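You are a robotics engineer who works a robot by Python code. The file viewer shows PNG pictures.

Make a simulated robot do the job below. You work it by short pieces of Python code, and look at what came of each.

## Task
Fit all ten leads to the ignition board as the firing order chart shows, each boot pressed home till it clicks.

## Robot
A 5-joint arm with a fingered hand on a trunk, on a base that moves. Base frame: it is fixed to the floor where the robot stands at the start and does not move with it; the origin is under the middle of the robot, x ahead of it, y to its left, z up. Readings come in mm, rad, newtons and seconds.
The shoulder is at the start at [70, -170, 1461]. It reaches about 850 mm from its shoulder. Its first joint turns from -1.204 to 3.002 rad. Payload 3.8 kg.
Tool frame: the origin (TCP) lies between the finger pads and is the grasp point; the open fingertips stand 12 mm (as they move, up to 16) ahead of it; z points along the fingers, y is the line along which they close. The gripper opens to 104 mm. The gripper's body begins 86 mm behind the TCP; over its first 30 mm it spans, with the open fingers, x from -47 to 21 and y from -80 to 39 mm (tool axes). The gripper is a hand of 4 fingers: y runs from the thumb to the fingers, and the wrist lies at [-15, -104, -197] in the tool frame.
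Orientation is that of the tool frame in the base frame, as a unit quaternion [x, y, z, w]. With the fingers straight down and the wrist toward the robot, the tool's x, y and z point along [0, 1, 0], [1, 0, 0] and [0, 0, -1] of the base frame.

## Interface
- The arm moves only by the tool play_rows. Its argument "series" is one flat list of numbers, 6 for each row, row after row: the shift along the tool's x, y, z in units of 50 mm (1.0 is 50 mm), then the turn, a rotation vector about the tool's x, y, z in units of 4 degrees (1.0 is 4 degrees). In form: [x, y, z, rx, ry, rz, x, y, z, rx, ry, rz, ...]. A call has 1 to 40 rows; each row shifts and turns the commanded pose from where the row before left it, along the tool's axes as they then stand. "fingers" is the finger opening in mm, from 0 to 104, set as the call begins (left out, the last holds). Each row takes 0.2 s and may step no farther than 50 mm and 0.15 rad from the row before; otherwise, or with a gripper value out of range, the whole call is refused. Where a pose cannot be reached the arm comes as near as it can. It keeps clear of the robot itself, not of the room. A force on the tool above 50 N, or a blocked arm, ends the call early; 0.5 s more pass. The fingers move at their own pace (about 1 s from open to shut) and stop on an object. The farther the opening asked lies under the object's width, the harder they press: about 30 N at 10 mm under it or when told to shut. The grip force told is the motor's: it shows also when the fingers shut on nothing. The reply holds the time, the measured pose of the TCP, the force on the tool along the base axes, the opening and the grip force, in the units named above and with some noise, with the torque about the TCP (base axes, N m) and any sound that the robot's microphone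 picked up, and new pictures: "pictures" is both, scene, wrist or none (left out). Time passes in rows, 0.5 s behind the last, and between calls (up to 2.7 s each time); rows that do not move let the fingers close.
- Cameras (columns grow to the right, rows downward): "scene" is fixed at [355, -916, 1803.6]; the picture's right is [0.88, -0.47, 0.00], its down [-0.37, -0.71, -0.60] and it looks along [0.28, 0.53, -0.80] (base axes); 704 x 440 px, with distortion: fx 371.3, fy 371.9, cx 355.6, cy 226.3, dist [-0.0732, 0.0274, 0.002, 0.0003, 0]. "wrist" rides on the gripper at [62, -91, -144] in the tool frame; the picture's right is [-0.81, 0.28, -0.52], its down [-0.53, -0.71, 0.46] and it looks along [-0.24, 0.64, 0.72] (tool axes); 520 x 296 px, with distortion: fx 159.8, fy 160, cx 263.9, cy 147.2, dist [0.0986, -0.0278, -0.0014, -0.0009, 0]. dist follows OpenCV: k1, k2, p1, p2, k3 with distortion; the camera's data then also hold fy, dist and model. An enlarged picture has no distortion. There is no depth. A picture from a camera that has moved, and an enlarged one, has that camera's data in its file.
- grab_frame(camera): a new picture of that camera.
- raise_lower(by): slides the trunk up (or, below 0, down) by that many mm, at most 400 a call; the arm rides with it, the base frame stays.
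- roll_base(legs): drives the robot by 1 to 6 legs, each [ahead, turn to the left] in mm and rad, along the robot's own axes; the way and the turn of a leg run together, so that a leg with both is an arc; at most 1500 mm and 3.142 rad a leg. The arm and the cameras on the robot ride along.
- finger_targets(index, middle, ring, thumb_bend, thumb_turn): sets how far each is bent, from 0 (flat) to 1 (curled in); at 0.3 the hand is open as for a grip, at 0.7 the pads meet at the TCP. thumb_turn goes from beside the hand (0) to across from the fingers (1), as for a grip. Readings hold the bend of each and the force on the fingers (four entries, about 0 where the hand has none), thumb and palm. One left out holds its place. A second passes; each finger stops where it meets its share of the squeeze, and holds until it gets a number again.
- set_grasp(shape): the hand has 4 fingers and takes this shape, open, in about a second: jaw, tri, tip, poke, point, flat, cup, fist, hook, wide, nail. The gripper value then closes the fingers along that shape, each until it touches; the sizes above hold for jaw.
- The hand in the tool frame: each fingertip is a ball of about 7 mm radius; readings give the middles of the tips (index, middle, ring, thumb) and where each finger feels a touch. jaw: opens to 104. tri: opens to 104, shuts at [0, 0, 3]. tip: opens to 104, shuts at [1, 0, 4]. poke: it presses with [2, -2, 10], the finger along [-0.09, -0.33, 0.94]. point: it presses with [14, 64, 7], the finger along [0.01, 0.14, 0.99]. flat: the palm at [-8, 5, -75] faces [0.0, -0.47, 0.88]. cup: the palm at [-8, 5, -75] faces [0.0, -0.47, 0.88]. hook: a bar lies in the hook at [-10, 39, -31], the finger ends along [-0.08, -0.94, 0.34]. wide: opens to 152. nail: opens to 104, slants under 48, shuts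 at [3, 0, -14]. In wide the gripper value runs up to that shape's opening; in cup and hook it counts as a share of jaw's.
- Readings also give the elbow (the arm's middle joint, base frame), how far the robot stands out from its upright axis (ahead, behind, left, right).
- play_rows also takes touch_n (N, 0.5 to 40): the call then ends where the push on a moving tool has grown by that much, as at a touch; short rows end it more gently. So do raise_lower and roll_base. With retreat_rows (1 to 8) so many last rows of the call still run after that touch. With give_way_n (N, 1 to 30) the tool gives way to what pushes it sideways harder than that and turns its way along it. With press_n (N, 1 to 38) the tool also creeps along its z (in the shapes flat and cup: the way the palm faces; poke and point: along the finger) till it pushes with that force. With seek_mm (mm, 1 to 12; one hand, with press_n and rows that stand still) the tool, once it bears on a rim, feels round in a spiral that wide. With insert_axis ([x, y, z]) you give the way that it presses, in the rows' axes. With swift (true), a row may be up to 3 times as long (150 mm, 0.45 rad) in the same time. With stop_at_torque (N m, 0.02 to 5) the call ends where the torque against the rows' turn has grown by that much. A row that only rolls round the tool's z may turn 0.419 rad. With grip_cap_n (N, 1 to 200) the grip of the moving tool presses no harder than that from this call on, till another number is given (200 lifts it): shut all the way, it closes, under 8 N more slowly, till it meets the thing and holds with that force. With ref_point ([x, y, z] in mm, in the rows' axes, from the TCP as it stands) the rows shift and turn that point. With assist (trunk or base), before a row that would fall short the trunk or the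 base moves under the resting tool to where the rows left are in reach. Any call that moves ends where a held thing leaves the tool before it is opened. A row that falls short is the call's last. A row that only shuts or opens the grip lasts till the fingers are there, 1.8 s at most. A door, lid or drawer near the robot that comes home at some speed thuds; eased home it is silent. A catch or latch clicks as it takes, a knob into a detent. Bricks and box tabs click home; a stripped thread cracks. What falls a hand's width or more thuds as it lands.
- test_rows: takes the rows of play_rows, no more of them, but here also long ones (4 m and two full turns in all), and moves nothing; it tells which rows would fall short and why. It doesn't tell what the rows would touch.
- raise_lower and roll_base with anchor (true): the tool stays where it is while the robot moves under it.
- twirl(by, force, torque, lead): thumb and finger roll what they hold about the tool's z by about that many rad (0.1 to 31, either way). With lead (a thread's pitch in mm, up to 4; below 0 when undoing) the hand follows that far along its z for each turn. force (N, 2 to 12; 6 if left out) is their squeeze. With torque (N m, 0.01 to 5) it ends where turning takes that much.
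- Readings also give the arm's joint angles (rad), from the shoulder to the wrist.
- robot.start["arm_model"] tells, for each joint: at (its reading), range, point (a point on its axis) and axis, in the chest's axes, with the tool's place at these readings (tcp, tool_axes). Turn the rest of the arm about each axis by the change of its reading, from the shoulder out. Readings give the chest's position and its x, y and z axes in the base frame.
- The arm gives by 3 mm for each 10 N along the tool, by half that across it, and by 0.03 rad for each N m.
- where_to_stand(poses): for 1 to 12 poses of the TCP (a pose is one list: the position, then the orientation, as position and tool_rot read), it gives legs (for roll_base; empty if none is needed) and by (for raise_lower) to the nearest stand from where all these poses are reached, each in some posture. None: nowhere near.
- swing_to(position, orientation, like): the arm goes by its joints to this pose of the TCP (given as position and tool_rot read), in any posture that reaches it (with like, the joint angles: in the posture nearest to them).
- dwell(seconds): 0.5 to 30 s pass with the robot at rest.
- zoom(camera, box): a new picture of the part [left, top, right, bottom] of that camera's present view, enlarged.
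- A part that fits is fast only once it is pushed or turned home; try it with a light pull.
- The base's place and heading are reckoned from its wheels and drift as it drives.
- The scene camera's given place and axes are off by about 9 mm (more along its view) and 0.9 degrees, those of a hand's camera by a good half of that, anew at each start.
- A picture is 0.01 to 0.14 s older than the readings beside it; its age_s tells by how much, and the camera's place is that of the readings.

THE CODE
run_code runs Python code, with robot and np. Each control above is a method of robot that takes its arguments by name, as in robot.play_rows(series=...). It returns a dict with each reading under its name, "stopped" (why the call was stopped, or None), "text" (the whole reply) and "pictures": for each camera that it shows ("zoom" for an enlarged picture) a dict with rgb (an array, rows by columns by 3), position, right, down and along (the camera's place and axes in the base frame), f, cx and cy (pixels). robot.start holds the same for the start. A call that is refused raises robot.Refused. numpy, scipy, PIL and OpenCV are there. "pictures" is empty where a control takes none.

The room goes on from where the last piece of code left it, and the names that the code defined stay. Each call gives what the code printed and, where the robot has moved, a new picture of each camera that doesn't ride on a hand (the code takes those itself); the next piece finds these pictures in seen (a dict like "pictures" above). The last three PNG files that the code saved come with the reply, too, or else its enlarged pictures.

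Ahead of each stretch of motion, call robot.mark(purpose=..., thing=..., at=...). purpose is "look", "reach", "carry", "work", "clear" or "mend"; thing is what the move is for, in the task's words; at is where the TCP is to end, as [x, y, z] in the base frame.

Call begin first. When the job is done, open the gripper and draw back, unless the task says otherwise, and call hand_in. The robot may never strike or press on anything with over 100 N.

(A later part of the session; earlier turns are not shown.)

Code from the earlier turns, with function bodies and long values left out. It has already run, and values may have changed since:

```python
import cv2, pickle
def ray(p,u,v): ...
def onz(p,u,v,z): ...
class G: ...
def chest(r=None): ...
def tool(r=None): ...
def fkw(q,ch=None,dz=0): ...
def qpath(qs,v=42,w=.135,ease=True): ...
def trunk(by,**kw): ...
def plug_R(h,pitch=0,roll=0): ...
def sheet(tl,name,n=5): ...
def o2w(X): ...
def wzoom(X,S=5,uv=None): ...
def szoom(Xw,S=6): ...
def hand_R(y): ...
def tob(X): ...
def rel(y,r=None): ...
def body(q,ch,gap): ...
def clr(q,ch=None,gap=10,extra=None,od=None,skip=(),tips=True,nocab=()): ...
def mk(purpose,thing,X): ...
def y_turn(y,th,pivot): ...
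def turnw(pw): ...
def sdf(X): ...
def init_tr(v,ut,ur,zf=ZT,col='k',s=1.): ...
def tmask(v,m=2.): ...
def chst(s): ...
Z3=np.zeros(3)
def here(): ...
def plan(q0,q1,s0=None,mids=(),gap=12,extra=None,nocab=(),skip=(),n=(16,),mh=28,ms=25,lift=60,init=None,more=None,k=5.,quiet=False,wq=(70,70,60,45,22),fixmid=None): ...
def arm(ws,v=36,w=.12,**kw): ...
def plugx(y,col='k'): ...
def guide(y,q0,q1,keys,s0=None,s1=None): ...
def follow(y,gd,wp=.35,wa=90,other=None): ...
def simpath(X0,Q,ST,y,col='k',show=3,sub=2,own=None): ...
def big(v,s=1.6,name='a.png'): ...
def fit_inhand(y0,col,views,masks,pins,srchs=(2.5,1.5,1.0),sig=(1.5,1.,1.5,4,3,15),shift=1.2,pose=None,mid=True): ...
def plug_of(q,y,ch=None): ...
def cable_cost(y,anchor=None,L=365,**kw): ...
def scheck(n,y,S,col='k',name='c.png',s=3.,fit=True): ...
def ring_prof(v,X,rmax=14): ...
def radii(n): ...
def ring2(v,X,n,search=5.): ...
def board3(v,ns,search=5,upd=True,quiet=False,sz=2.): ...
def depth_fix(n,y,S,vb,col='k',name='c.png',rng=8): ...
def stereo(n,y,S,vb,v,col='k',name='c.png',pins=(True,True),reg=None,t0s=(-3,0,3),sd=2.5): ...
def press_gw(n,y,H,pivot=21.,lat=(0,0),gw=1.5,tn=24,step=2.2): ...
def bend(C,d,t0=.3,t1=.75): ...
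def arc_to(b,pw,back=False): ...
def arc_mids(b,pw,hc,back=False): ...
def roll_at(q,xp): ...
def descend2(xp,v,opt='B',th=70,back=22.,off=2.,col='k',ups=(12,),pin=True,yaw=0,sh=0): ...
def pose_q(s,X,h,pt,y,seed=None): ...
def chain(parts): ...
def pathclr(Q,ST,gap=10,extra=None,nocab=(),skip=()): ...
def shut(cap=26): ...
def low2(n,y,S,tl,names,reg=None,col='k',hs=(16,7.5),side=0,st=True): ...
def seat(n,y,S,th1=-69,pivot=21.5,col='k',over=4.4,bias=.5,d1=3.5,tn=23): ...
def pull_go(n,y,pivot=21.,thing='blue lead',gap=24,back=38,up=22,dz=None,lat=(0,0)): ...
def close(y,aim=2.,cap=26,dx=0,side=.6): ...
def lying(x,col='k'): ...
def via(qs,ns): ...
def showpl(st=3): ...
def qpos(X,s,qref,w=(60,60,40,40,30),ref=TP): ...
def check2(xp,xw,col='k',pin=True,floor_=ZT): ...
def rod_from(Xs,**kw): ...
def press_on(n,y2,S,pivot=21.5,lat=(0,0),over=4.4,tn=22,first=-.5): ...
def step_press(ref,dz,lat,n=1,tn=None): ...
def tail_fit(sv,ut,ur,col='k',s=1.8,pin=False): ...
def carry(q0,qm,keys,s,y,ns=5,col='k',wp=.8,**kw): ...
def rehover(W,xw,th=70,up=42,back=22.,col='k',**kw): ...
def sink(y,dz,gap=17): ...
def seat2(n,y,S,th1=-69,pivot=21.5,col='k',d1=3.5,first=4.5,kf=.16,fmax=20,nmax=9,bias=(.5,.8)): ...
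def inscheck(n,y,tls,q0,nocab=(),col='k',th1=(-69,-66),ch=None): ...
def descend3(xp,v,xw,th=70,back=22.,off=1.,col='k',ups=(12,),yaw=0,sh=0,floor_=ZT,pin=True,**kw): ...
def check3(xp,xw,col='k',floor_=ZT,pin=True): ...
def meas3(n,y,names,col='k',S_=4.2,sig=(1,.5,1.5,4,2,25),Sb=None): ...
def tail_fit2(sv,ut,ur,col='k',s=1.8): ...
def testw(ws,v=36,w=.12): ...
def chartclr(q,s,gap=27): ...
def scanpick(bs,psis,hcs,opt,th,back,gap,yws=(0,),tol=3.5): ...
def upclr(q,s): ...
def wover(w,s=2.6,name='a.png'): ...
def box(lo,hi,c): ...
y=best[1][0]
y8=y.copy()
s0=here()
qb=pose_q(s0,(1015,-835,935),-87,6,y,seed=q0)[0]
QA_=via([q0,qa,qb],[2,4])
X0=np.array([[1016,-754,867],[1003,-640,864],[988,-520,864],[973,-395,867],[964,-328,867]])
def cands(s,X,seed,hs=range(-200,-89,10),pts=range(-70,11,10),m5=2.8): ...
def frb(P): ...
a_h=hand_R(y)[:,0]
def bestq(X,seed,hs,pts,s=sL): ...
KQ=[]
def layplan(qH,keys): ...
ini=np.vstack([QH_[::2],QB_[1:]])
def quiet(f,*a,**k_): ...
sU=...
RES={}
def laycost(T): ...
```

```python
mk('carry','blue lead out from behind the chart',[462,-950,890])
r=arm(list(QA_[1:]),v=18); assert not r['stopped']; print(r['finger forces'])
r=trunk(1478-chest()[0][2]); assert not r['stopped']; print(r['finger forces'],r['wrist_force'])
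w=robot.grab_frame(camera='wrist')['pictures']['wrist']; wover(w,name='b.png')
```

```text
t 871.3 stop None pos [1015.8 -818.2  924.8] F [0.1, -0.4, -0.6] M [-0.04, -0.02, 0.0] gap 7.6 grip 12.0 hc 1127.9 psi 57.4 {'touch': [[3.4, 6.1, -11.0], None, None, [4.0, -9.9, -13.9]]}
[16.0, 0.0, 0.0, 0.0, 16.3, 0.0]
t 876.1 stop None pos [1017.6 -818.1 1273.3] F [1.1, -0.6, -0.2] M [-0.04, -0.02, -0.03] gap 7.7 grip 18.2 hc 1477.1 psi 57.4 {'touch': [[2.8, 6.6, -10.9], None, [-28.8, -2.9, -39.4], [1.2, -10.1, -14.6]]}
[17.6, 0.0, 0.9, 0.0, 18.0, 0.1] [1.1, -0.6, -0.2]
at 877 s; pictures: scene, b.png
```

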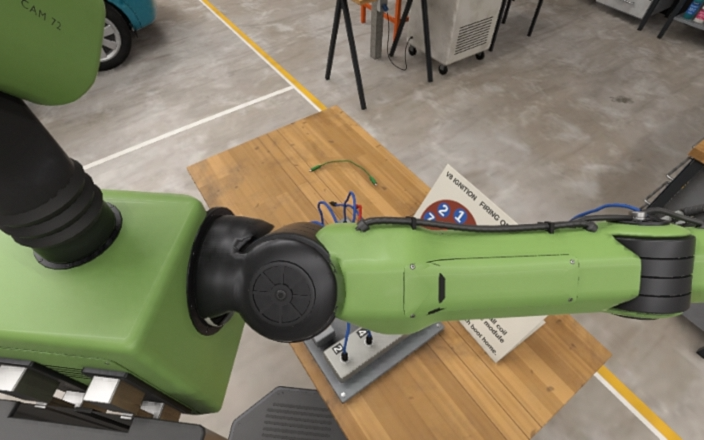

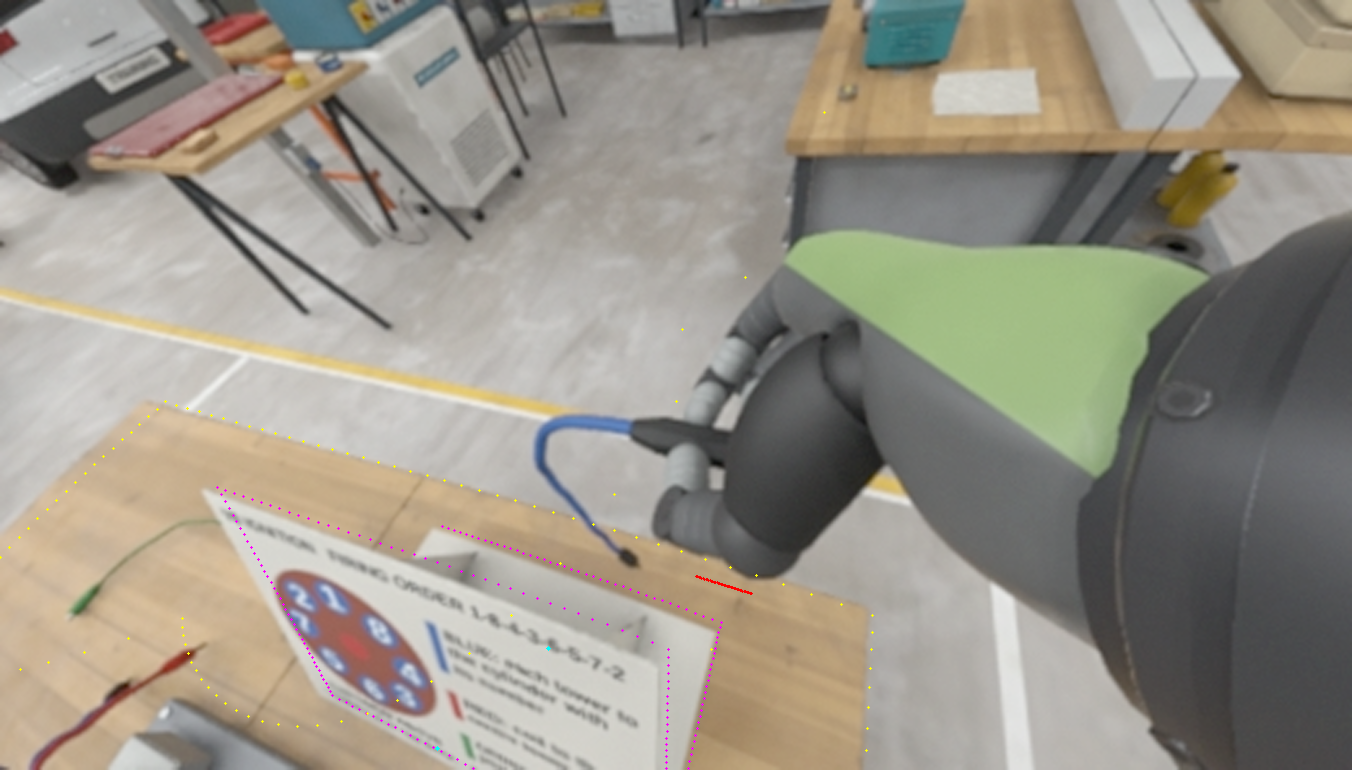

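```python
def inhandA(y0,ths=(0,8,16)):
    p,R=tool(); v2=wzoom(p+R@np.array([8,0,-10]),5.); m=tmask(v2); best=None
    for d in ths:
        y1=y_turn(y0,y0[3]+d,14.5); o=fit_inhand(y1,'k',[v2],[m],[False],sig=(1.5,.7,2,4,4,25),srchs=(3,2,1.4,1,.7)); sc=o[2][0]/(.35+o[3])
        if best is None or sc>best[0]: best=(sc,o,G.tl)
    sheet(best[2],'a.png'); big(v2,1.6,'b.png'); print(best[1][0].round(1),best[1][2:]); return best[1][0]
y=inhandA(y8); rel(y); print(G.last['fingertips'],G.last['touch'])
```

```text
[ -9.   -3.6 -20.3 130.8  -4.3  -2.9] ([76], 0.16)
   index back 15.0 boot outward by 2.4 side 11.6
   middle back -25.6 boot outward by 28.8 side 2.4
   thumb back 12.8 boot outward by 2.5 side -12.3
[[3.2, 9.2, -13.0], [-9.6, -3.1, -59.0], [-25.1, -4.3, -66.2], [3.0, -14.9, -13.3]] [[2.8, 6.6, -10.9], None, [-28.8, -2.9, -39.4], [1.2, -10.1, -14.6]]
at 880 s; pictures: a.png, b.png
```

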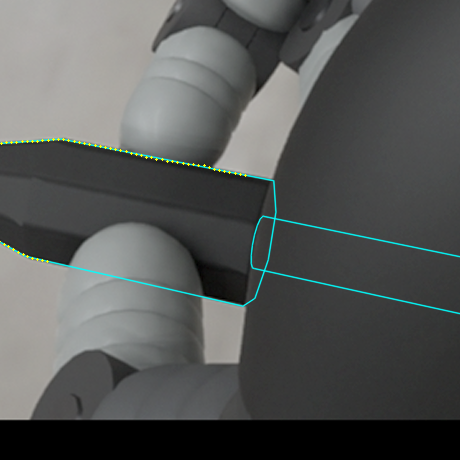

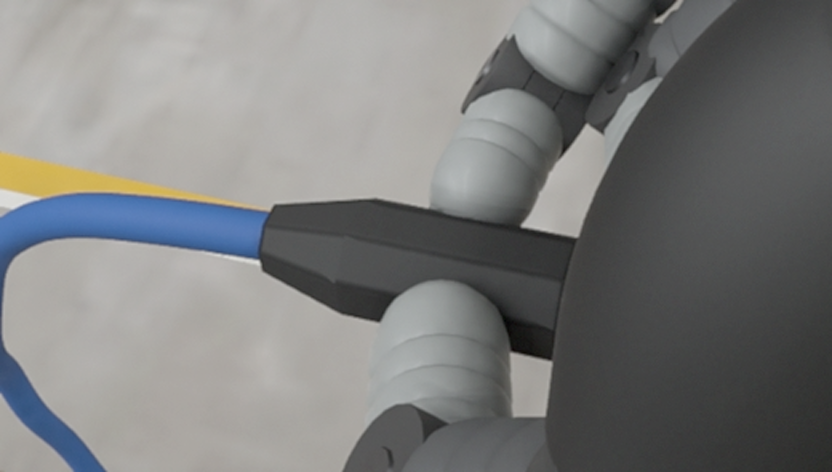

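```python
y1=inhandA(y,ths=(0,5)); rel(y1)
r=robot.grab_frame(camera='wrist'); print({k_:r[k_] for k_ in r if k_ in('time_s','finger_force','finger forces','fingertips','touch')})
```

```text
[ -9.2  -3.4 -19.9 130.2  -3.5  -3. ] ([77], 0.12)
   index back 14.7 boot outward by 2.8 side 11.6
   middle back -25.5 boot outward by 29.6 side 1.8
   thumb back 12.9 boot outward by 2.9 side -12.3
{}
at 883 s; pictures: a.png, b.png
```

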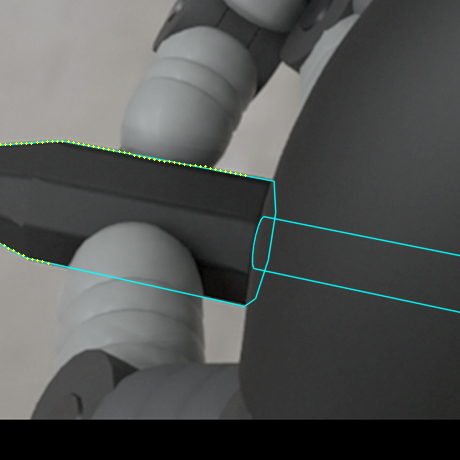

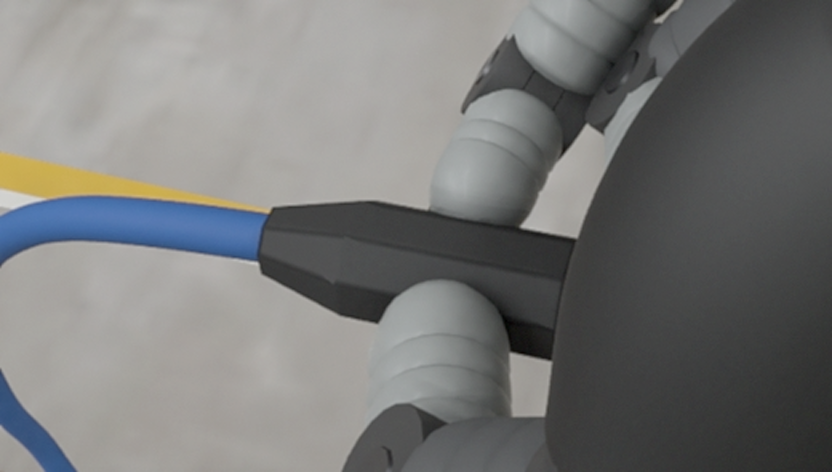

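```python
y=y1; a_h=hand_R(y)[:,0]; xg=plug_of(G.q,y,chst(here())); print(xg.round())
vt=wzoom(None,6,uv=np.array([628,556])/2.6); big(vt,1.6,'a.png')
for z_ in (880,910,940): print(z_,o2w(onz(vt,vt['rgb'].shape[1]/2,vt['rgb'].shape[0]/2,z_)).round())
qb=G.q.copy(); s1_=here()
for ps in (33,):
    sL=np.r_[s0[:2],ps,s1_[3]]; qe=pose_q(sL,(464,-948,890),-140,-2,y,seed=[-1,.7,1.5,.2,2.2])[0]
    quiet(plan,qb,qe,sL,n=(22,),extra=plugx(y),more=laycost(np.array([935,-905.])),lift=0,init=via([qb,qe],[22]),mh=40,ms=35,wq=(90,90,90,80,35)); QC_=G.pl['Q'].copy(); print('psi',ps,round(G.pl['cost']),qe.round(2),clr(qe,chst(sL),20,od=Z3)[0])
    Q,ST=chain([(QA_,s0),(qb,s0,s1_),(qb,s1_,sL),(QC_[1:],sL)]); G.lying=True; out=np.array(quiet(simpath,X0,Q,ST,y)); RES[ps]=(QC_,sL,qe)
    n0=len(Q)-len(QC_); print('sim now',out[2*(n0-7)][-4:].round())
    for i in range(0,len(QC_),2): Xr=out[2*(n0+i)]; print('  ',plug_of(QC_[i],y,chst(sL))[:5].round(),QC_[i].round(2),'tail',tob(Xr[-1]).round(),'chart %.0f'%sdf(Xr)['chart'].min(),'vmin %.0f'%tob(Xr[Xr[:,2]<900])[:,1].min() if (Xr[:,2]<900).any() else '')
    print(tob(out[-1][-4:]).round())
```

```text
[1016. -833. 1286.  -83.   -2.  -12.]
880 [1008. -674.  880.]
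910 [1005. -684.  910.]
940 [1002. -695.  940.]
psi 33 9606 [-1.05  0.62  1.57  0.04  2.47] (-2.9, 'ring3', 'table')
sim now [[ 996. -672.  966.]
 [ 996. -671.  954.]
 [ 996. -669.  926.]
 [ 996. -667.  899.]]
   [  888. -1152.  1286.  -107.    -2.] [-0.79  1.66  0.4   1.15  2.74] tail [ 329. -552.  899.] chart 183 vmin -552
   [  829. -1133.  1244.  -105.     5.] [-0.84  1.59  0.45  1.33  2.84] tail [ 271. -516.  871.] chart 147 vmin -518
   [  765. -1115.  1207.  -104.    12.] [-0.9   1.5   0.52  1.48  2.88] tail [ 246. -474.  862.] chart 105 vmin -475
   [  699. -1097.  1173.  -105.    19.] [-0.96  1.42  0.64  1.56  2.88] tail [ 246. -473.  862.] chart 95 vmin -473
   [  639. -1078.  1135.  -109.    23.] [-1.02  1.31  0.78  1.55  2.88] tail [ 247. -472.  862.] chart 88 vmin -472
   [  586. -1059.  1092.  -117.    25.] [-1.05  1.17  0.91  1.44  2.88] tail [ 248. -472.  862.] chart 80 vmin -472
   [  543. -1040.  1047.  -128.    25.] [-1.05  1.02  1.01  1.29  2.88] tail [ 250. -472.  861.] chart 70 vmin -472
   [  513. -1020.  1004.  -137.    22.] [-1.05  0.88  1.1   1.1   2.88] tail [ 259. -472.  862.] chart 58 vmin -472
   [ 493. -999.  966. -143.   17.] [-1.05  0.78  1.2   0.88  2.87] tail [ 297. -471.  865.] chart 58 vmin -471
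   [ 482. -979.  936. -144.   13.] [-1.05  0.71  1.31  0.64  2.77] tail [ 307. -470.  867.] chart 53 vmin -470
   [ 476. -961.  911. -141.    7.] [-1.05  0.67  1.44  0.36  2.62] tail [ 310. -470.  868.] chart 50 vmin -470
   [ 464. -948.  890. -140.   -2.] [-1.05  0.62  1.57  0.04  2.47] tail [ 312. -466.  868.] chart 55 vmin -466
[[ 249. -442.  866.]
 [ 260. -447.  866.]
 [ 287. -456.  867.]
 [ 312. -466.  868.]]
at 886 s; pictures: a.png
```

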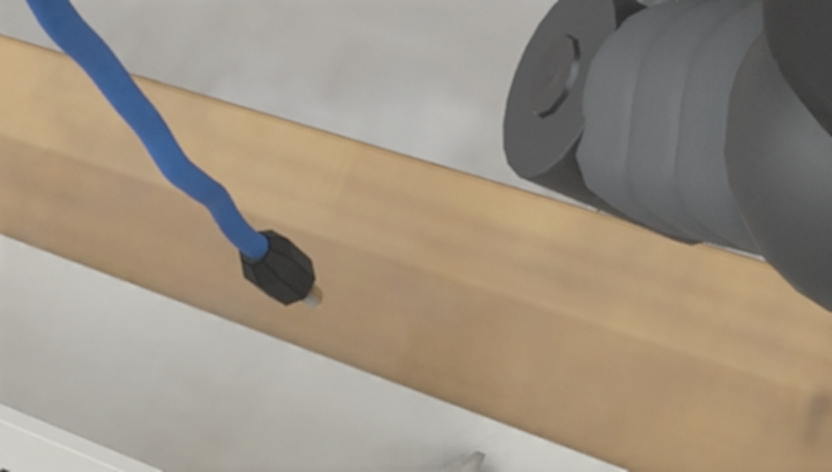

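```python
o_,d_=ray(vt,280/1.6,268/1.6); d_=d_/np.linalg.norm(d_); dist=15.*vt['f']/(64/1.6); print(vt['f'],dist,o2w(o_+d_*dist).round())
for z_ in (900,930,960): print(z_,o2w(onz(vt,280/1.6,268/1.6,z_)).round(),o2w(onz(vt,313/1.6,297/1.6,z_-40)).round())
sL=np.r_[s0[:2],33.,s1_[3]]
c=cands(sL,(845,-1080,1283),qb,range(-115,-89,5),range(-5,21,5),2.88); c.sort(key=lambda o:np.abs(o[2]-qb).sum()); print([(h,pt,q.round(2).tolist()) for h,pt,q in c[:4]])
```

```text
975.8 365.925 [ 970. -724. 1092.]
900 [ 980. -643.  900.] [ 978. -643.  860.]
930 [ 978. -656.  930.] [ 977. -654.  890.]
960 [ 977. -668.  960.] [ 975. -666.  920.]
[(-95, 10, [-0.77, 1.65, 0.5, 1.43, 2.81]), (-90, 5, [-0.83, 1.7, 0.49, 1.44, 2.73]), (-90, 10, [-0.72, 1.63, 0.51, 1.42, 2.69]), (-95, 15, [-0.67, 1.59, 0.51, 1.42, 2.77])]
at 886 s; pictures: none, as the robot has not moved
```

```python
qH=c[0][2]
turnw(33.); print(here(),G.last['finger_force'],G.last['finger forces'])
r=arm([(G.q+qH)/2,qH],v=22); assert not r['stopped']; print(r['finger forces'])
w=robot.grab_frame(camera='wrist')['pictures']['wrist']; wover(w,name='b.png')
sv=szoom(np.array([880,-900,960.]),3); big(sv,1.6,'a.png')
```

```text
t 890.7 stop None pos [  899.5 -1138.8  1274. ] F [0.3, -0.6, -0.4] M [-0.04, -0.02, -0.01] gap 6.7 grip 18.1 hc 1475.6 psi 33.4 {'touch': [[3.9, 4.9, -9.1], None, [-28.7, -2.9, -39.2], [3.4, -10.3, -11.5]]}
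[ 202.96 -694.2    33.35 1475.6 ] 18.1 [15.1, 0.1, 1.1, 0.0, 15.5, 0.0]
t 893.1 stop None pos [  847.9 -1065.8  1275.7] F [-0.8, 0.6, -0.6] M [-0.08, -0.02, -0.04] gap 6.6 grip 18.1 hc 1476.0 psi 33.4 {'touch': [[2.2, 5.2, -7.6], None, [-29.3, -2.9, -38.5], [2.1, -9.6, -10.4]]}
[16.5, 0.1, 0.5, 0.1, 16.8, 0.0]
at 894 s; pictures: scene, b.png, a.png
```

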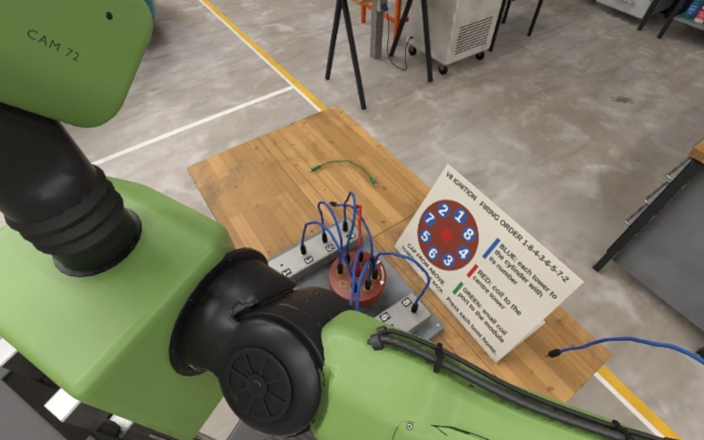

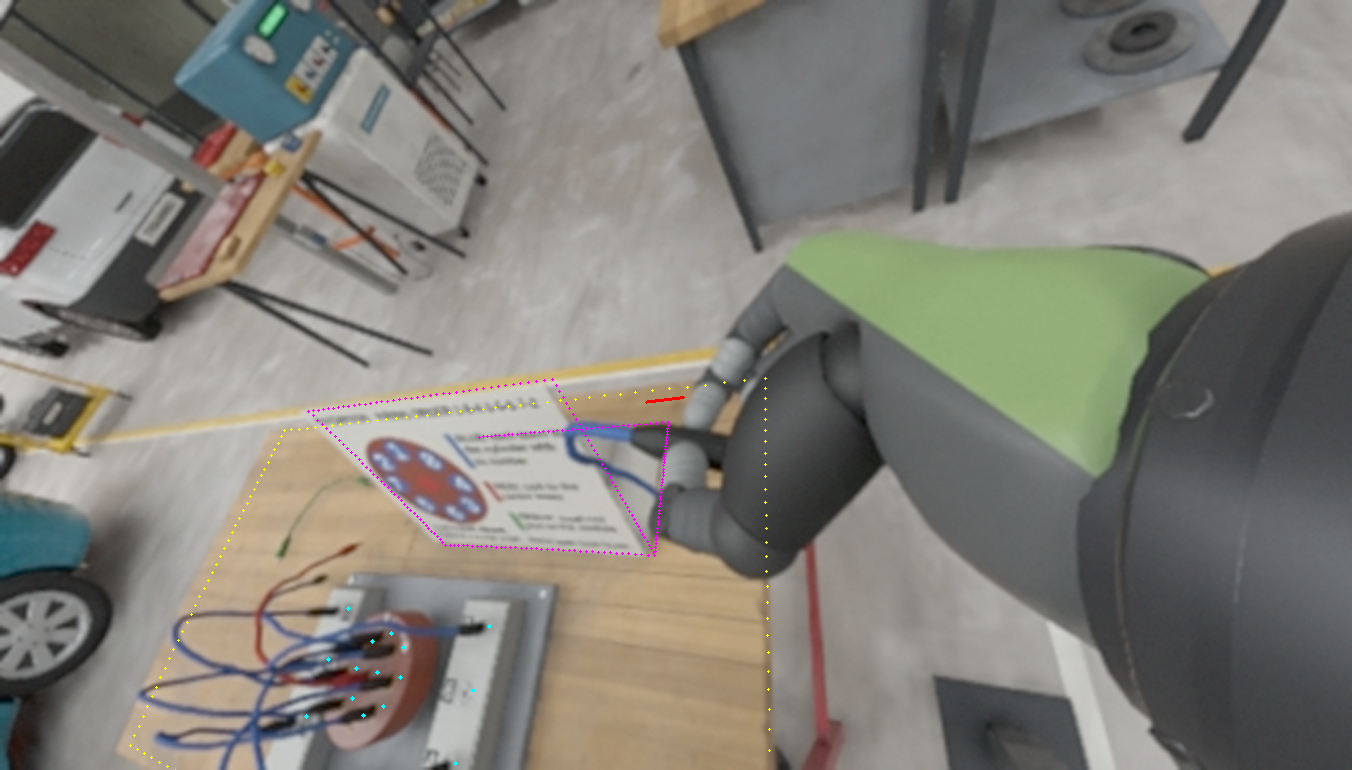

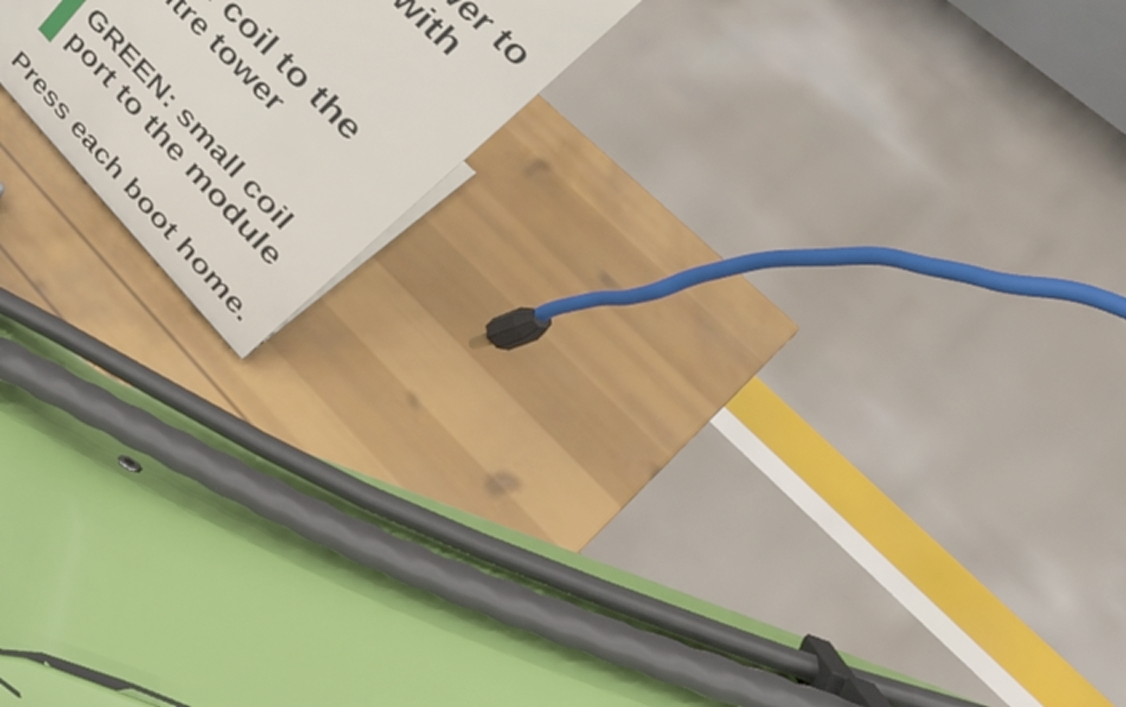

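```python
sL=here(); qe=pose_q(sL,(468,-945,897),-140,-2,y,seed=[-1,.7,1.5,.2,2.2])[0]; ini=QC_.copy(); ini[0]=G.q; ini[1]=(G.q+QC_[3])/2; ini[2]=(ini[1]+QC_[3])/2; ini[-1]=qe
quiet(plan,G.q,qe,sL,n=(22,),extra=plugx(y),more=laycost(np.array([900,-905.])),lift=0,init=ini,mh=40,ms=35,wq=(90,90,90,80,35)); QD_=G.pl['Q'].copy()
assert G.pl['hard']>5
r=arm(list(QD_[1:]),v=40,w=.14); print(r['stopped'],r.get('heard'),r['finger forces'])
for q in QD_[::3]: print(plug_of(q,y,chst(sL))[:5].round())
w=robot.grab_frame(camera='wrist')['pictures']['wrist']; wover(w,name='b.png')
sv=szoom(np.array([760,-900,870.]),2.6); big(sv,1.6,'a.png')
```

```text
Traceback (most recent call last):
  File "code574", line 1, in <module>
    sL=here(); qe=pose_q(sL,(468,-945,897),-140,-2,y,seed=[-1,.7,1.5,.2,2.2])[0]; ini=QC_.copy(); ini[0]=G.q; ini[1]=(G.q+QC_[3])/2; ini[2]=(ini[1]+QC_[3])/2; ini[-1]=qe
                  ~~~~~~~~~~~~~~~~~~~~~~~~~~~~~~~~~~~~~~~~~~~~~~~~~~~~~~~~~~~^^^
IndexError: list index out of range
at 894 s; pictures: none, as the robot has not moved
```

```python
qe=QC_[-1]*.3+QC_[-2]*.7; ini=QC_.copy(); ini[0]=G.q; ini[1]=(G.q+QC_[3])/2; ini[2]=(ini[1]+QC_[3])/2; ini[-1]=qe; ini[-2]=(qe+ini[-3])/2
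quiet(plan,G.q,qe,sL,n=(22,),extra=plugx(y),more=laycost(np.array([900,-905.])),lift=0,init=ini,mh=40,ms=35,wq=(90,90,90,80,35)); QD_=G.pl['Q'].copy()
print(G.pl['hard'],clr(qe)); assert G.pl['hard']>3
r=arm(list(QD_[1:]),v=40,w=.14); print(r['stopped'],r.get('heard'),r['finger forces'])
for q in QD_[::3]: print(plug_of(q,y,chst(sL))[:5].round())
w=robot.grab_frame(camera='wrist')['pictures']['wrist']; wover(w,name='b.png')
sv=szoom(np.array([760,-900,870.]),2.6); big(sv,1.6,'a.png')
```

```text
8.412054895578649 ((3.1, 'ring3', 'table'), (266.0, 'th1', '2'))
t 898.9 stop stopped in row 9: the arm was blocked (forearm on something outside); the commanded pose is now the measured one pos [  649.5 -1076.3  1161. ] F [0.1, -0.4, 0.3] M [-0.04, -0.02, -0.02] gap 6.0 grip 19.0 hc 1475.0 psi 33.4 {'touch': [[1.0, 5.2, -8.7], None, [-30.3, -0.3, -38.9], [1.2, -10.4, -7.1]], 'the forearm leant on something, up to 21 N': '', 'stops so far': 1, 'stopped in row 9': 'the arm was blocked (forearm on something outside); the commanded pose is now the measured one'}
stopped in row 9: the arm was blocked (forearm on something outside); the commanded pose is now the measured one None [18.1, 0.0, 0.6, 0.0, 18.0, 0.1]
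[  847. -1076.  1281.   -95.    10.]
[  769. -1091.  1231.   -99.    15.]
[  683. -1094.  1184.  -103.    20.]
[  596. -1075.  1127.  -113.    27.]
[  513. -1043.  1051.  -131.    28.]
[  463. -1008.   988.  -145.    23.]
[ 439. -972.  945. -146.   20.]
[ 450. -951.  906. -139.    9.]
at 899 s; pictures: scene, b.png, a.png
```

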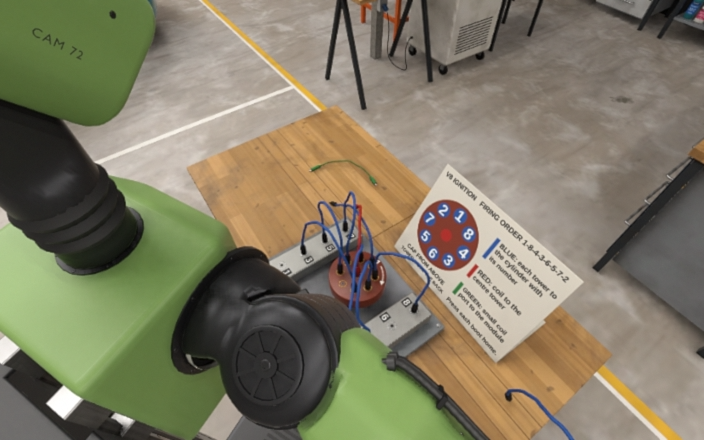

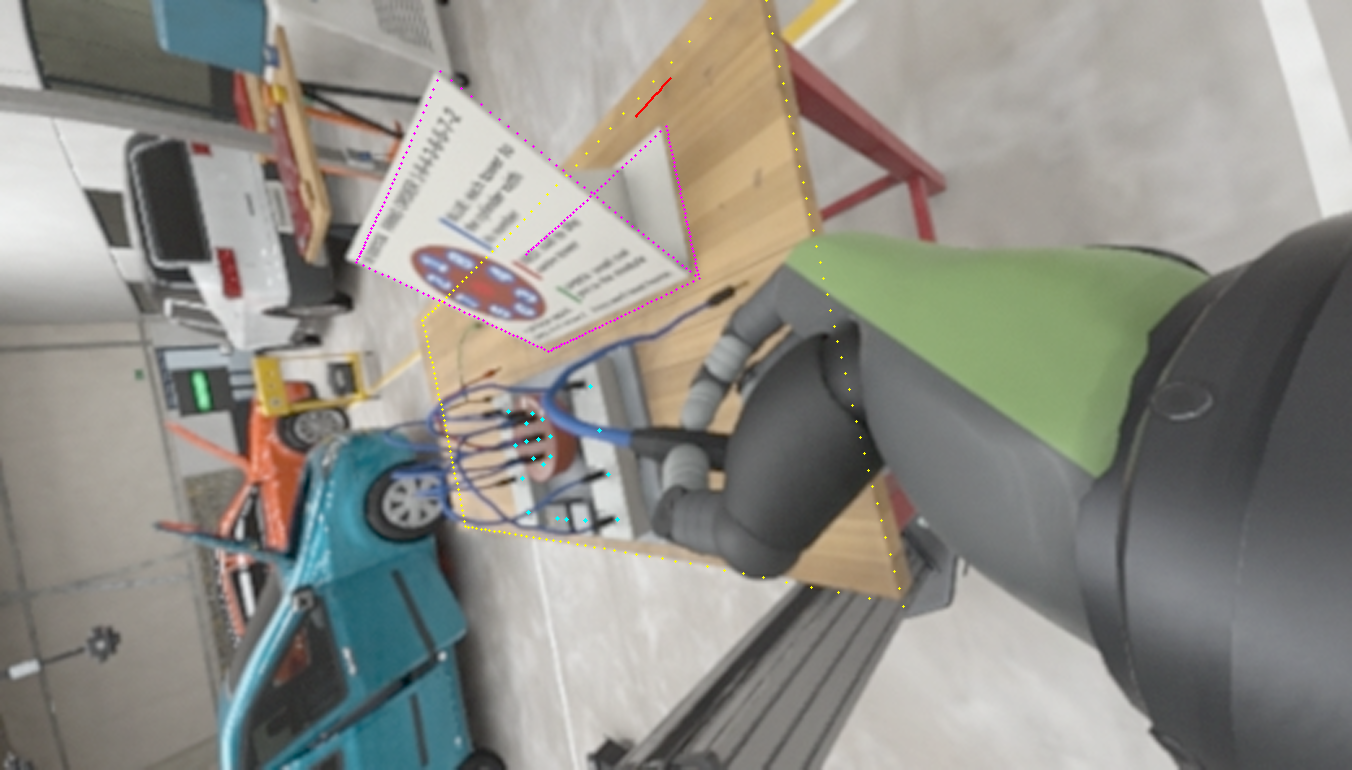

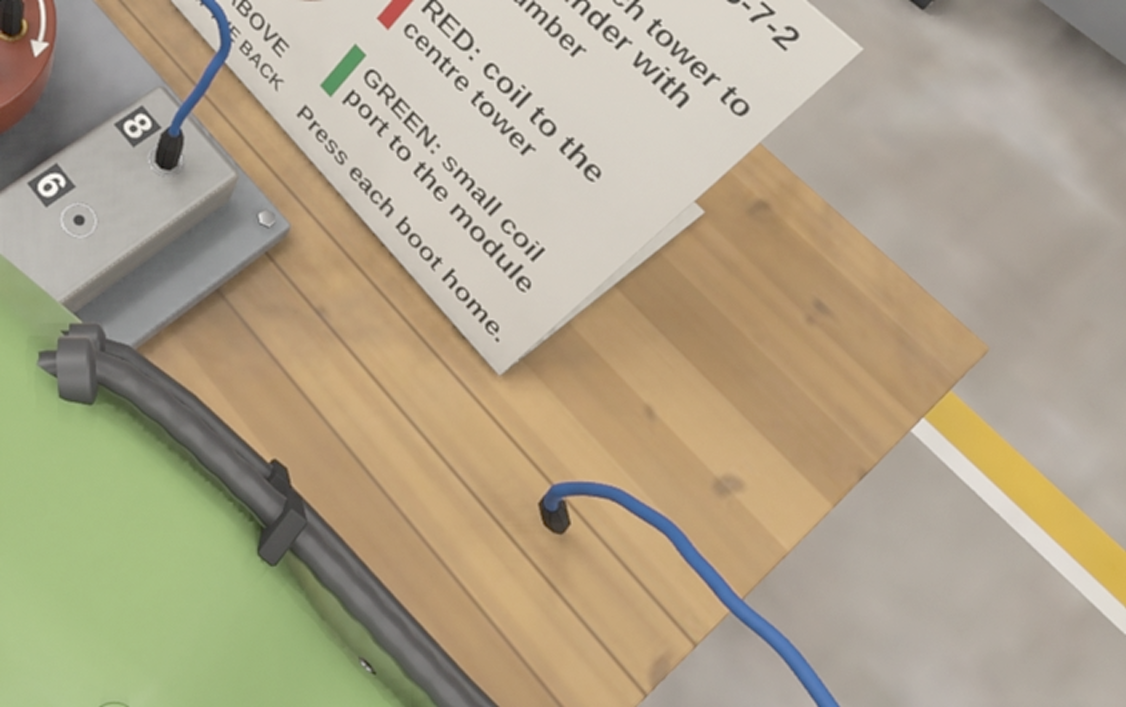

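```python
print({k_:w[k_] for k_ in w if k_!='rgb'})
# camera of the earlier picture (pose QD_[0])
pn,Rn=tool(); Rc=np.array([w['right'],w['down'],w['along']]).T; Ct=Rn.T@Rc; pt_=Rn.T@(w['position']-pn)
p0,R0_=fkw(QD_[0]); cpos=p0+R0_@pt_; Rc0=R0_@Ct
K=np.array([[159.8,0,263.9],[0,160,147.2],[0,0,1]]); Dd=np.array([0.0986,-0.0278,-0.0014,-0.0009,0])
def wray(u,v,Rc_): n=cv2.undistortPointsIter(np.array([[[u/2.6,v/2.6]]],float),K,Dd,None,None,(3,100,1e-9))[0,0]; return Rc_@np.r_[n,1]
for uv in ((935,677),(1068,697),(945,768),(1005,740),(995,730),(1030,765),(828,730)):
    d=wray(*uv,Rc0); print(uv,o2w(cpos+d*(10-cpos[2])/d[2]).round())
nm,X,r_,p,R=body(G.q,chest(),8); print({n:o2w(x).round().tolist() for n,x in zip(nm,X) if n in('wrist','fore1','fore2','fore3','elbow','cam')}); print(G.q.round(2),G.last['elbow'])
for q in QD_[6:12]: nm,X,r_,p,R=body(q,chest(),8); print({n:o2w(x).round().tolist() for n,x in zip(nm,X) if n in('wrist','fore2','elbow')})
```

```text
{'position': array([  692.5, -1201.7,  1285.1]), 'right': array([-0.12, -0.72, -0.69]), 'down': array([-0.99,  0.05,  0.13]), 'along': array([-0.06,  0.69, -0.72]), 'f': 159.8, 'cx': 263.9, 'cy': 147.2, 'fy': 160.0, 'dist': array([ 0.1 , -0.03, -0.  , -0.  ,  0.  ]), 'model': 'radial', 'age_s': 0.038}
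(935, 677) [  652. -1215.    10.]
(1068, 697) [  690. -1462.    10.]
(945, 768) [  483. -1226.    10.]
(1005, 740) [  573. -1343.    10.]
(995, 730) [  586. -1326.    10.]
(1030, 765) [  543. -1383.    10.]
(828, 730) [ 470. -976.   10.]
{'wrist': [656.0, -1274.0, 1250.0], 'cam': [692.0, -1201.0, 1295.0], 'fore1': [617.0, -1230.0, 1291.0], 'fore2': [578.0, -1186.0, 1331.0], 'fore3': [538.0, -1142.0, 1371.0], 'elbow': [499.0, -1099.0, 1411.0]}
[-1.03  1.35  0.68  1.67  2.88] [498.9, -1109.3, 1410.4]
{'wrist': [692.0, -1270.0, 1284.0], 'fore2': [606.0, -1180.0, 1353.0], 'elbow': [520.0, -1090.0, 1422.0]}
{'wrist': [666.0, -1272.0, 1258.0], 'fore2': [585.0, -1185.0, 1336.0], 'elbow': [505.0, -1096.0, 1414.0]}
{'wrist': [636.0, -1271.0, 1229.0], 'fore2': [561.0, -1187.0, 1317.0], 'elbow': [486.0, -1103.0, 1405.0]}
{'wrist': [600.0, -1266.0, 1198.0], 'fore2': [532.0, -1187.0, 1295.0], 'elbow': [464.0, -1108.0, 1393.0]}
{'wrist': [557.0, -1258.0, 1165.0], 'fore2': [497.0, -1185.0, 1272.0], 'elbow': [436.0, -1112.0, 1379.0]}
{'wrist': [512.0, -1247.0, 1135.0], 'fore2': [459.0, -1180.0, 1250.0], 'elbow': [406.0, -1114.0, 1364.0]}
at 899 s; pictures: none, as the robot has not moved
```

```python
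_sdfB=sdf
POLE=np.array([590.,-1325.])
def sdf(X):
    D=_sdfB(X); X=np.asarray(X); D['pole']=np.hypot(X[...,0]-POLE[0],X[...,1]-POLE[1])-30; return D
print(clr(G.q),G.last['fingertips'],G.last['touch'])
print([x.round() for x in init_tr(sv,(560,534),(550,500),s=1.6)])
xt=[x for x in init_tr(sv,(560,534),(550,500),s=1.6) if x[4]>0][0]
xg=plug_of(G.q,y,chst(sL)); ag=plug_R(*xg[3:5])[:,0]; at=plug_R(*xt[3:5])[:,0]; print(xg.round())
X1=np.array([xg[:3]-40*ag,xg[:3]-120*ag+[10,0,-10],(xg[:3]-120*ag+xt[:3]-120*at)/2+[10,20,0],xt[:3]-110*at,xt[:3]-40*at,xt[:3]+27*at])
OUT={}
for name,X,h,pt in (('a',(495,-865,892),168,-30),('b',(455,-905,892),178,-30),('c',(445,-830,894),165,-33)):
    L_=pose_q(sL,X,h,pt,y,seed=[-.67,.37,1.92,-1.45,2.5]); qe=L_[0]
    ini=via([G.q,np.array([-.95,1.3,1.3,.6,2.6]),np.array([-.85,1.05,2.1,-1.2,2.4]),qe],[6,6,8]); gd=guide(y,G.q,qe,[((670,-1000,1110),-130,0),((570,-945,1040),-160,-25)],sL,sL)
    quiet(plan,G.q,qe,sL,n=(20,),extra=plugx(y),more=follow(y,gd,wp=.8,wa=10),lift=0,init=ini,mh=40,ms=35,k=12,wq=(90,90,90,80,35)); Qx=G.pl['Q'].copy()
    G.lying=True; out=np.array(quiet(simpath,X1,Qx,np.array([sL]*len(Qx)),y)); OUT[name]=(Qx,out); print(name,qe.round(2),'hard %.0f'%G.pl['hard'],'rows',len(qpath(list(Qx[1:]),v=45,w=.14)))
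    for i in range(0,len(Qx),3): Xr=out[2*i]; print('  ',plug_of(Qx[i],y,chst(sL))[:5].round(),'tail',tob(Xr[-1]).round(),'top %.0f'%Xr[:,2].max(),'chart %.0f'%sdf(Xr)['chart'].min())
    print(tob(out[-1][::3]).round().tolist(),tob(out[-1][-1]).round())
```

```text
((7.0, 'wrist', 'pole'), (432.6, 'idx1', '8')) [[5.2, 9.0, -13.2], [-9.3, -2.0, -58.2], [-24.8, -4.0, -65.2], [3.1, -14.3, -13.9]] [[1.0, 5.2, -8.7], None, [-30.3, -0.3, -38.9], [1.2, -10.4, -7.1]]
[array([ 752., -904.,  888.,  -37.,   68.,    0.]), array([ 773., -903.,  841., -151.,  -56.,    0.])]
[  644. -1091.  1162.  -106.    23.   -60.]
a [-0.66  0.33  1.93 -1.47  2.75] hard 21 rows 19
   [  644. -1091.  1162.  -106.    23.] tail [ 158. -435.  862.] top 1185 chart 79
   [  666. -1036.  1134.  -106.    26.] tail [ 159. -435.  861.] top 1161 chart 75
   [ 663. -996. 1106. -108.   27.] tail [ 159. -435.  861.] top 1136 chart 64
   [ 624. -969. 1076. -114.   28.] tail [ 160. -435.  861.] top 1106 chart 59
   [ 577. -941. 1033. -125.   25.] tail [ 161. -436.  861.] top 1061 chart 52
   [ 552. -901.  969. -140.   12.] tail [ 163. -439.  865.] top 985 chart 28
   [ 520. -880.  924. -161.  -11.] tail [ 362. -473.  868.] top 916 chart 9
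[[-61.0, -381.0, 872.0], [-14.0, -393.0, 862.0], [35.0, -401.0, 863.0], [84.0, -406.0, 864.0], [134.0, -412.0, 864.0], [183.0, -418.0, 864.0], [232.0, -426.0, 864.0], [282.0, -434.0, 866.0], [337.0, -443.0, 867.0]] [ 364. -448.  868.]
b [-0.85  0.39  1.96 -1.26  2.69] hard 21 rows 19
   [  644. -1091.  1162.  -106.    23.] tail [ 158. -435.  862.] top 1185 chart 79
   [  666. -1036.  1134.  -106.    26.] tail [ 159. -435.  861.] top 1161 chart 75
   [ 664. -995. 1106. -109.   28.] tail [ 159. -435.  861.] top 1136 chart 64
   [ 627. -967. 1076. -115.   29.] tail [ 160. -435.  861.] top 1108 chart 59
   [ 576. -943. 1035. -124.   26.] tail [ 161. -436.  861.] top 1064 chart 54
   [ 545. -911.  968. -130.   16.] tail [ 164. -439.  865.] top 987 chart 38
   [ 501. -899.  919. -146.  -11.] tail [ 328. -446.  868.] top 912 chart 0
[[-104.0, -410.0, 872.0], [-56.0, -413.0, 862.0], [-6.0, -413.0, 863.0], [43.0, -410.0, 864.0], [93.0, -408.0, 864.0], [143.0, -407.0, 864.0], [193.0, -407.0, 864.0], [242.0, -409.0, 866.0], [299.0, -411.0, 867.0]] [ 326. -412.  868.]
c [-0.73  0.2   2.   -1.44  2.8 ] hard 21 rows 19
   [  644. -1091.  1162.  -106.    23.] tail [ 158. -435.  862.] top 1185 chart 79
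   [  667. -1033.  1132.  -106.    26.] tail [ 159. -435.  861.] top 1159 chart 75
   [ 660. -992. 1101. -109.   28.] tail [ 159. -435.  861.] top 1131 chart 63
   [ 614. -964. 1067. -117.   28.] tail [ 160. -435.  861.] top 1098 chart 58
   [ 562. -932. 1021. -129.   25.] tail [ 162. -437.  861.] top 1050 chart 50
   [ 529. -883.  961. -143.   13.] tail [ 164. -440.  866.] top 975 chart 29
   [ 481. -852.  925. -164.  -12.] tail [ 325. -467.  868.] top 916 chart 15
[[-108.0, -341.0, 872.0], [-62.0, -356.0, 862.0], [-14.0, -368.0, 863.0], [35.0, -378.0, 864.0], [84.0, -387.0, 864.0], [133.0, -398.0, 864.0], [181.0, -409.0, 864.0], [230.0, -420.0, 866.0], [285.0, -433.0, 867.0]] [ 311. -439.  868.]
at 899 s; pictures: none, as the robot has not moved
```

```python
Qx=OUT['c'][0]*.8+OUT['b'][0]*.2
mk('mend','blue lead onto the table, clear of the pole',[447,-845,894])
r=arm(list(Qx[1:]),v=45,w=.14); print(r['stopped'],r.get('heard'),r['finger forces'])
w=robot.grab_frame(camera='wrist')['pictures']['wrist']; wover(w,name='b.png')
sv=szoom(np.array([760,-860,870.]),2.4); big(sv,1.6,'a.png')
```

```text
t 899.9 stop stopped in row 3: the arm was blocked (forearm on something outside); the commanded pose is now the measured one pos [  659.2 -1055.6  1152.3] F [0.1, 0.5, -1.3] M [-0.05, 0.01, 0.0] gap 6.1 grip 24.2 hc 1475.8 psi 33.4 {'touch': [[0.3, 5.1, -8.6], None, None, [-0.1, -9.9, -8.4]], 'the forearm leant on something, up to 36 N': '', 'stops so far': 2, 'stopped in row 3': 'the arm was blocked (forearm on something outside); the commanded pose is now the measured one'}
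stopped in row 3: the arm was blocked (forearm on something outside); the commanded pose is now the measured one None [23.8, 0.0, 0.1, 0.0, 23.7, 0.1]
at 900 s; pictures: scene, b.png, a.png
```

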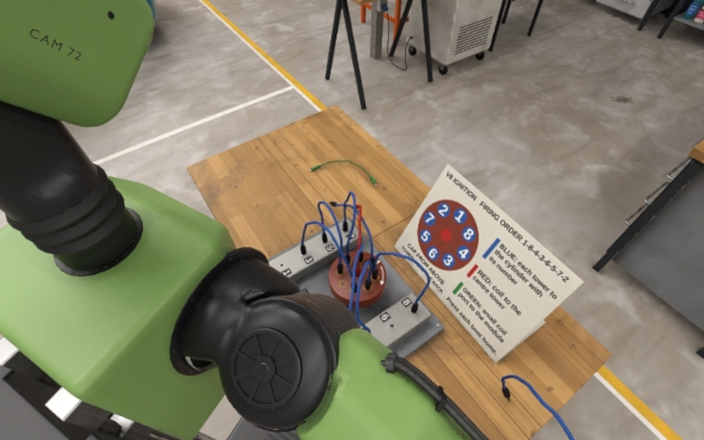

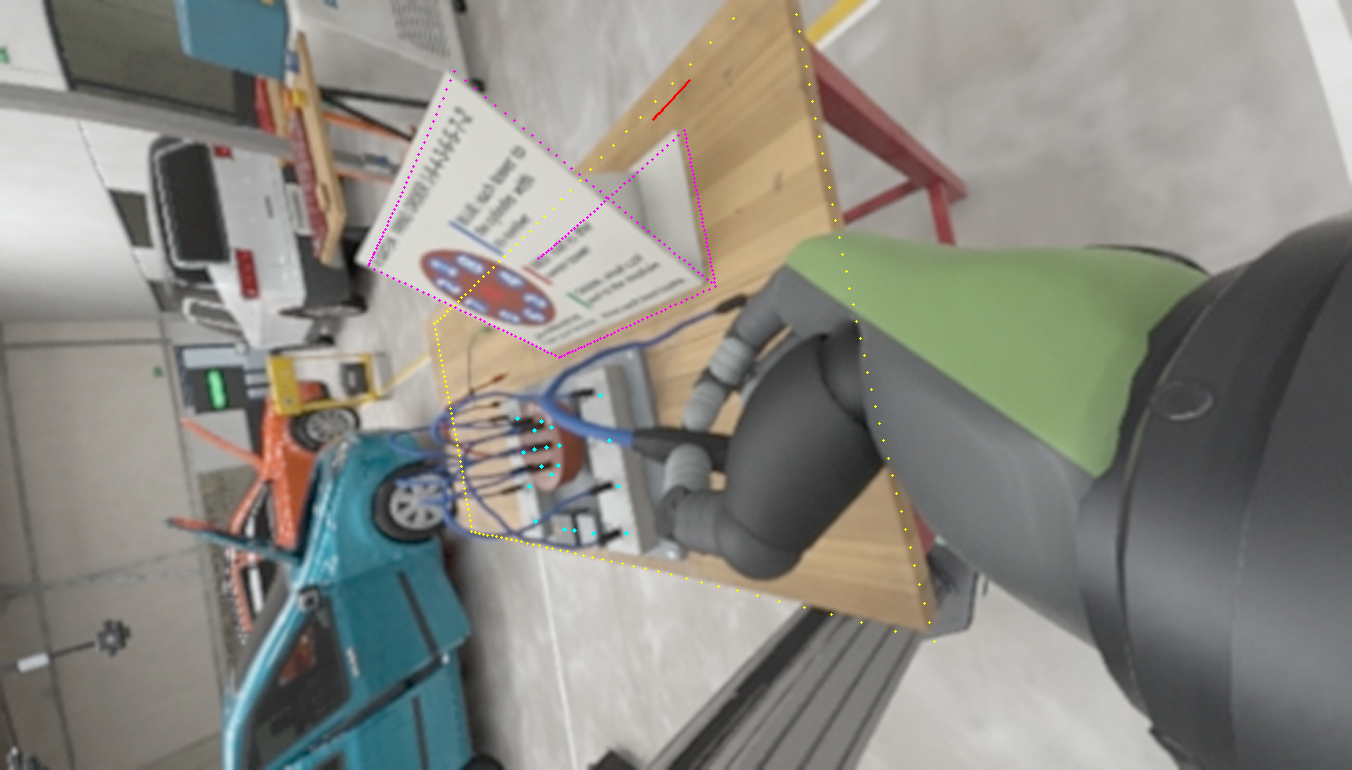

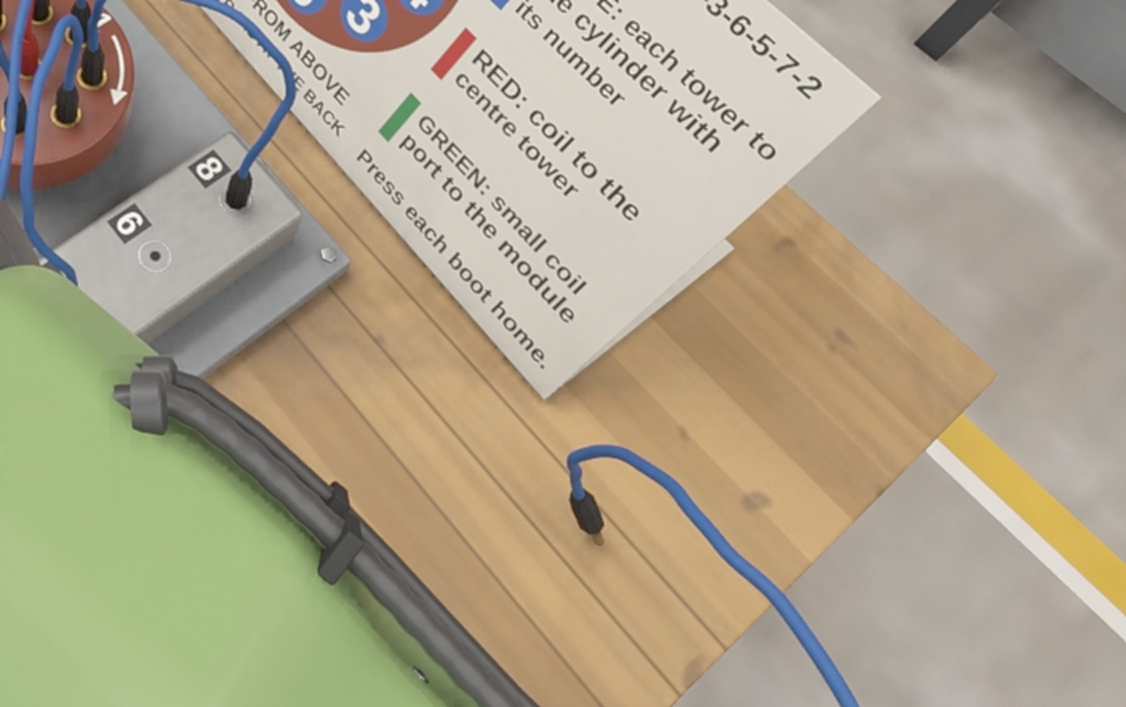

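```python
print(G.last['text'])
qA=np.array([-1.03,1.35,0.68,1.67,2.88])
def pts(q): nm,X,r_,p,R=body(q,chest(),8); return {n:o2w(x).round().tolist() for n,x in zip(nm,X) if n in('wrist','fore1','fore2','elbow')}
print('first stop',pts(OUT['c'][0][0])); print('now',G.q.round(3),pts(G.q))
for q in qpath(list(Qx[1:]),v=45,w=.14)[:1]: print(q.round(2))
for q in Qx[:5]: print(q.round(3),pts(q))
```

```text
time_s: 899.9
position: [659.2, -1055.6, 1152.3]
tool_rot: [-0.612, -0.417, -0.102, 0.664]
wrist_force: [0.1, 0.5, -1.3]
moment: [-0.05, 0.01, 0.0]
finger_gap: 6.1
finger_force: 24.2
shape: nail
bend: [0.75, 1.0, 1.0, 0.5, 1.0]
finger forces: [23.8, 0.0, 0.1, 0.0, 23.7, 0.1]
fingertips: [[3.7, 9.3, -13.3], [-9.3, -2.0, -58.2], [-24.8, -4.0, -65.2], [2.8, -13.5, -14.8]]
touch: [[0.3, 5.1, -8.6], -, -, [-0.1, -9.9, -8.4]]
joint angles: [-1.004, 1.353, 0.0, 0.766, 0.0, 1.588, 2.885]
elbow: [502.2, -1107.8, 1410.6]
joints allow a turn about the tool's z of: [0.0, 0.0]
the forearm leant on something, up to 36 N
trunk travel left (down, up): [-928.0, 12.0]
robot x, y, heading: [205.4, -702.8, 0.58]
stands out: [272.0, 272.0, 309.0, 780.0]
chest position: [205.3, -703.6, 1475.8]
chest axes: [[0.8353, 0.5498, -0.0005], [-0.5498, 0.8353, 0.0005], [0.0007, -0.0002, 1.0]]
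stops so far: 2
stopped in row 3: the arm was blocked (forearm on something outside); the commanded pose is now the measured one
first stop {'wrist': [654.0, -1275.0, 1251.0], 'fore1': [614.0, -1232.0, 1291.0], 'fore2': [575.0, -1188.0, 1332.0], 'elbow': [496.0, -1100.0, 1412.0]}
now [-1.    1.35  0.77  1.59  2.88] {'wrist': [664.0, -1253.0, 1237.0], 'fore1': [622.0, -1215.0, 1281.0], 'fore2': [581.0, -1176.0, 1324.0], 'elbow': [499.0, -1099.0, 1411.0]}
[-0.99  1.34  0.8   1.55  2.88]
[-1.03  1.35  0.68  1.67  2.88] {'wrist': [654.0, -1275.0, 1251.0], 'fore1': [614.0, -1232.0, 1291.0], 'fore2': [575.0, -1188.0, 1332.0], 'elbow': [496.0, -1100.0, 1412.0]}
[-1.    1.35  0.75  1.6   2.88] {'wrist': [661.0, -1257.0, 1238.0], 'fore1': [620.0, -1217.0, 1281.0], 'fore2': [579.0, -1178.0, 1324.0], 'elbow': [498.0, -1099.0, 1410.0]}
[-0.98  1.34  0.82  1.53  2.88] {'wrist': [666.0, -1238.0, 1226.0], 'fore1': [624.0, -1204.0, 1272.0], 'fore2': [582.0, -1169.0, 1317.0], 'elbow': [498.0, -1099.0, 1408.0]}
[-0.96  1.33  0.88  1.46  2.88] {'wrist': [668.0, -1221.0, 1214.0], 'fore1': [625.0, -1191.0, 1262.0], 'fore2': [582.0, -1160.0, 1310.0], 'elbow': [497.0, -1099.0, 1406.0]}
[-0.95  1.32  0.94  1.39  2.88] {'wrist': [667.0, -1206.0, 1203.0], 'fore1': [623.0, -1180.0, 1253.0], 'fore2': [580.0, -1153.0, 1303.0], 'elbow': [494.0, -1099.0, 1403.0]}
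at 900 s; pictures: none, as the robot has not moved
```

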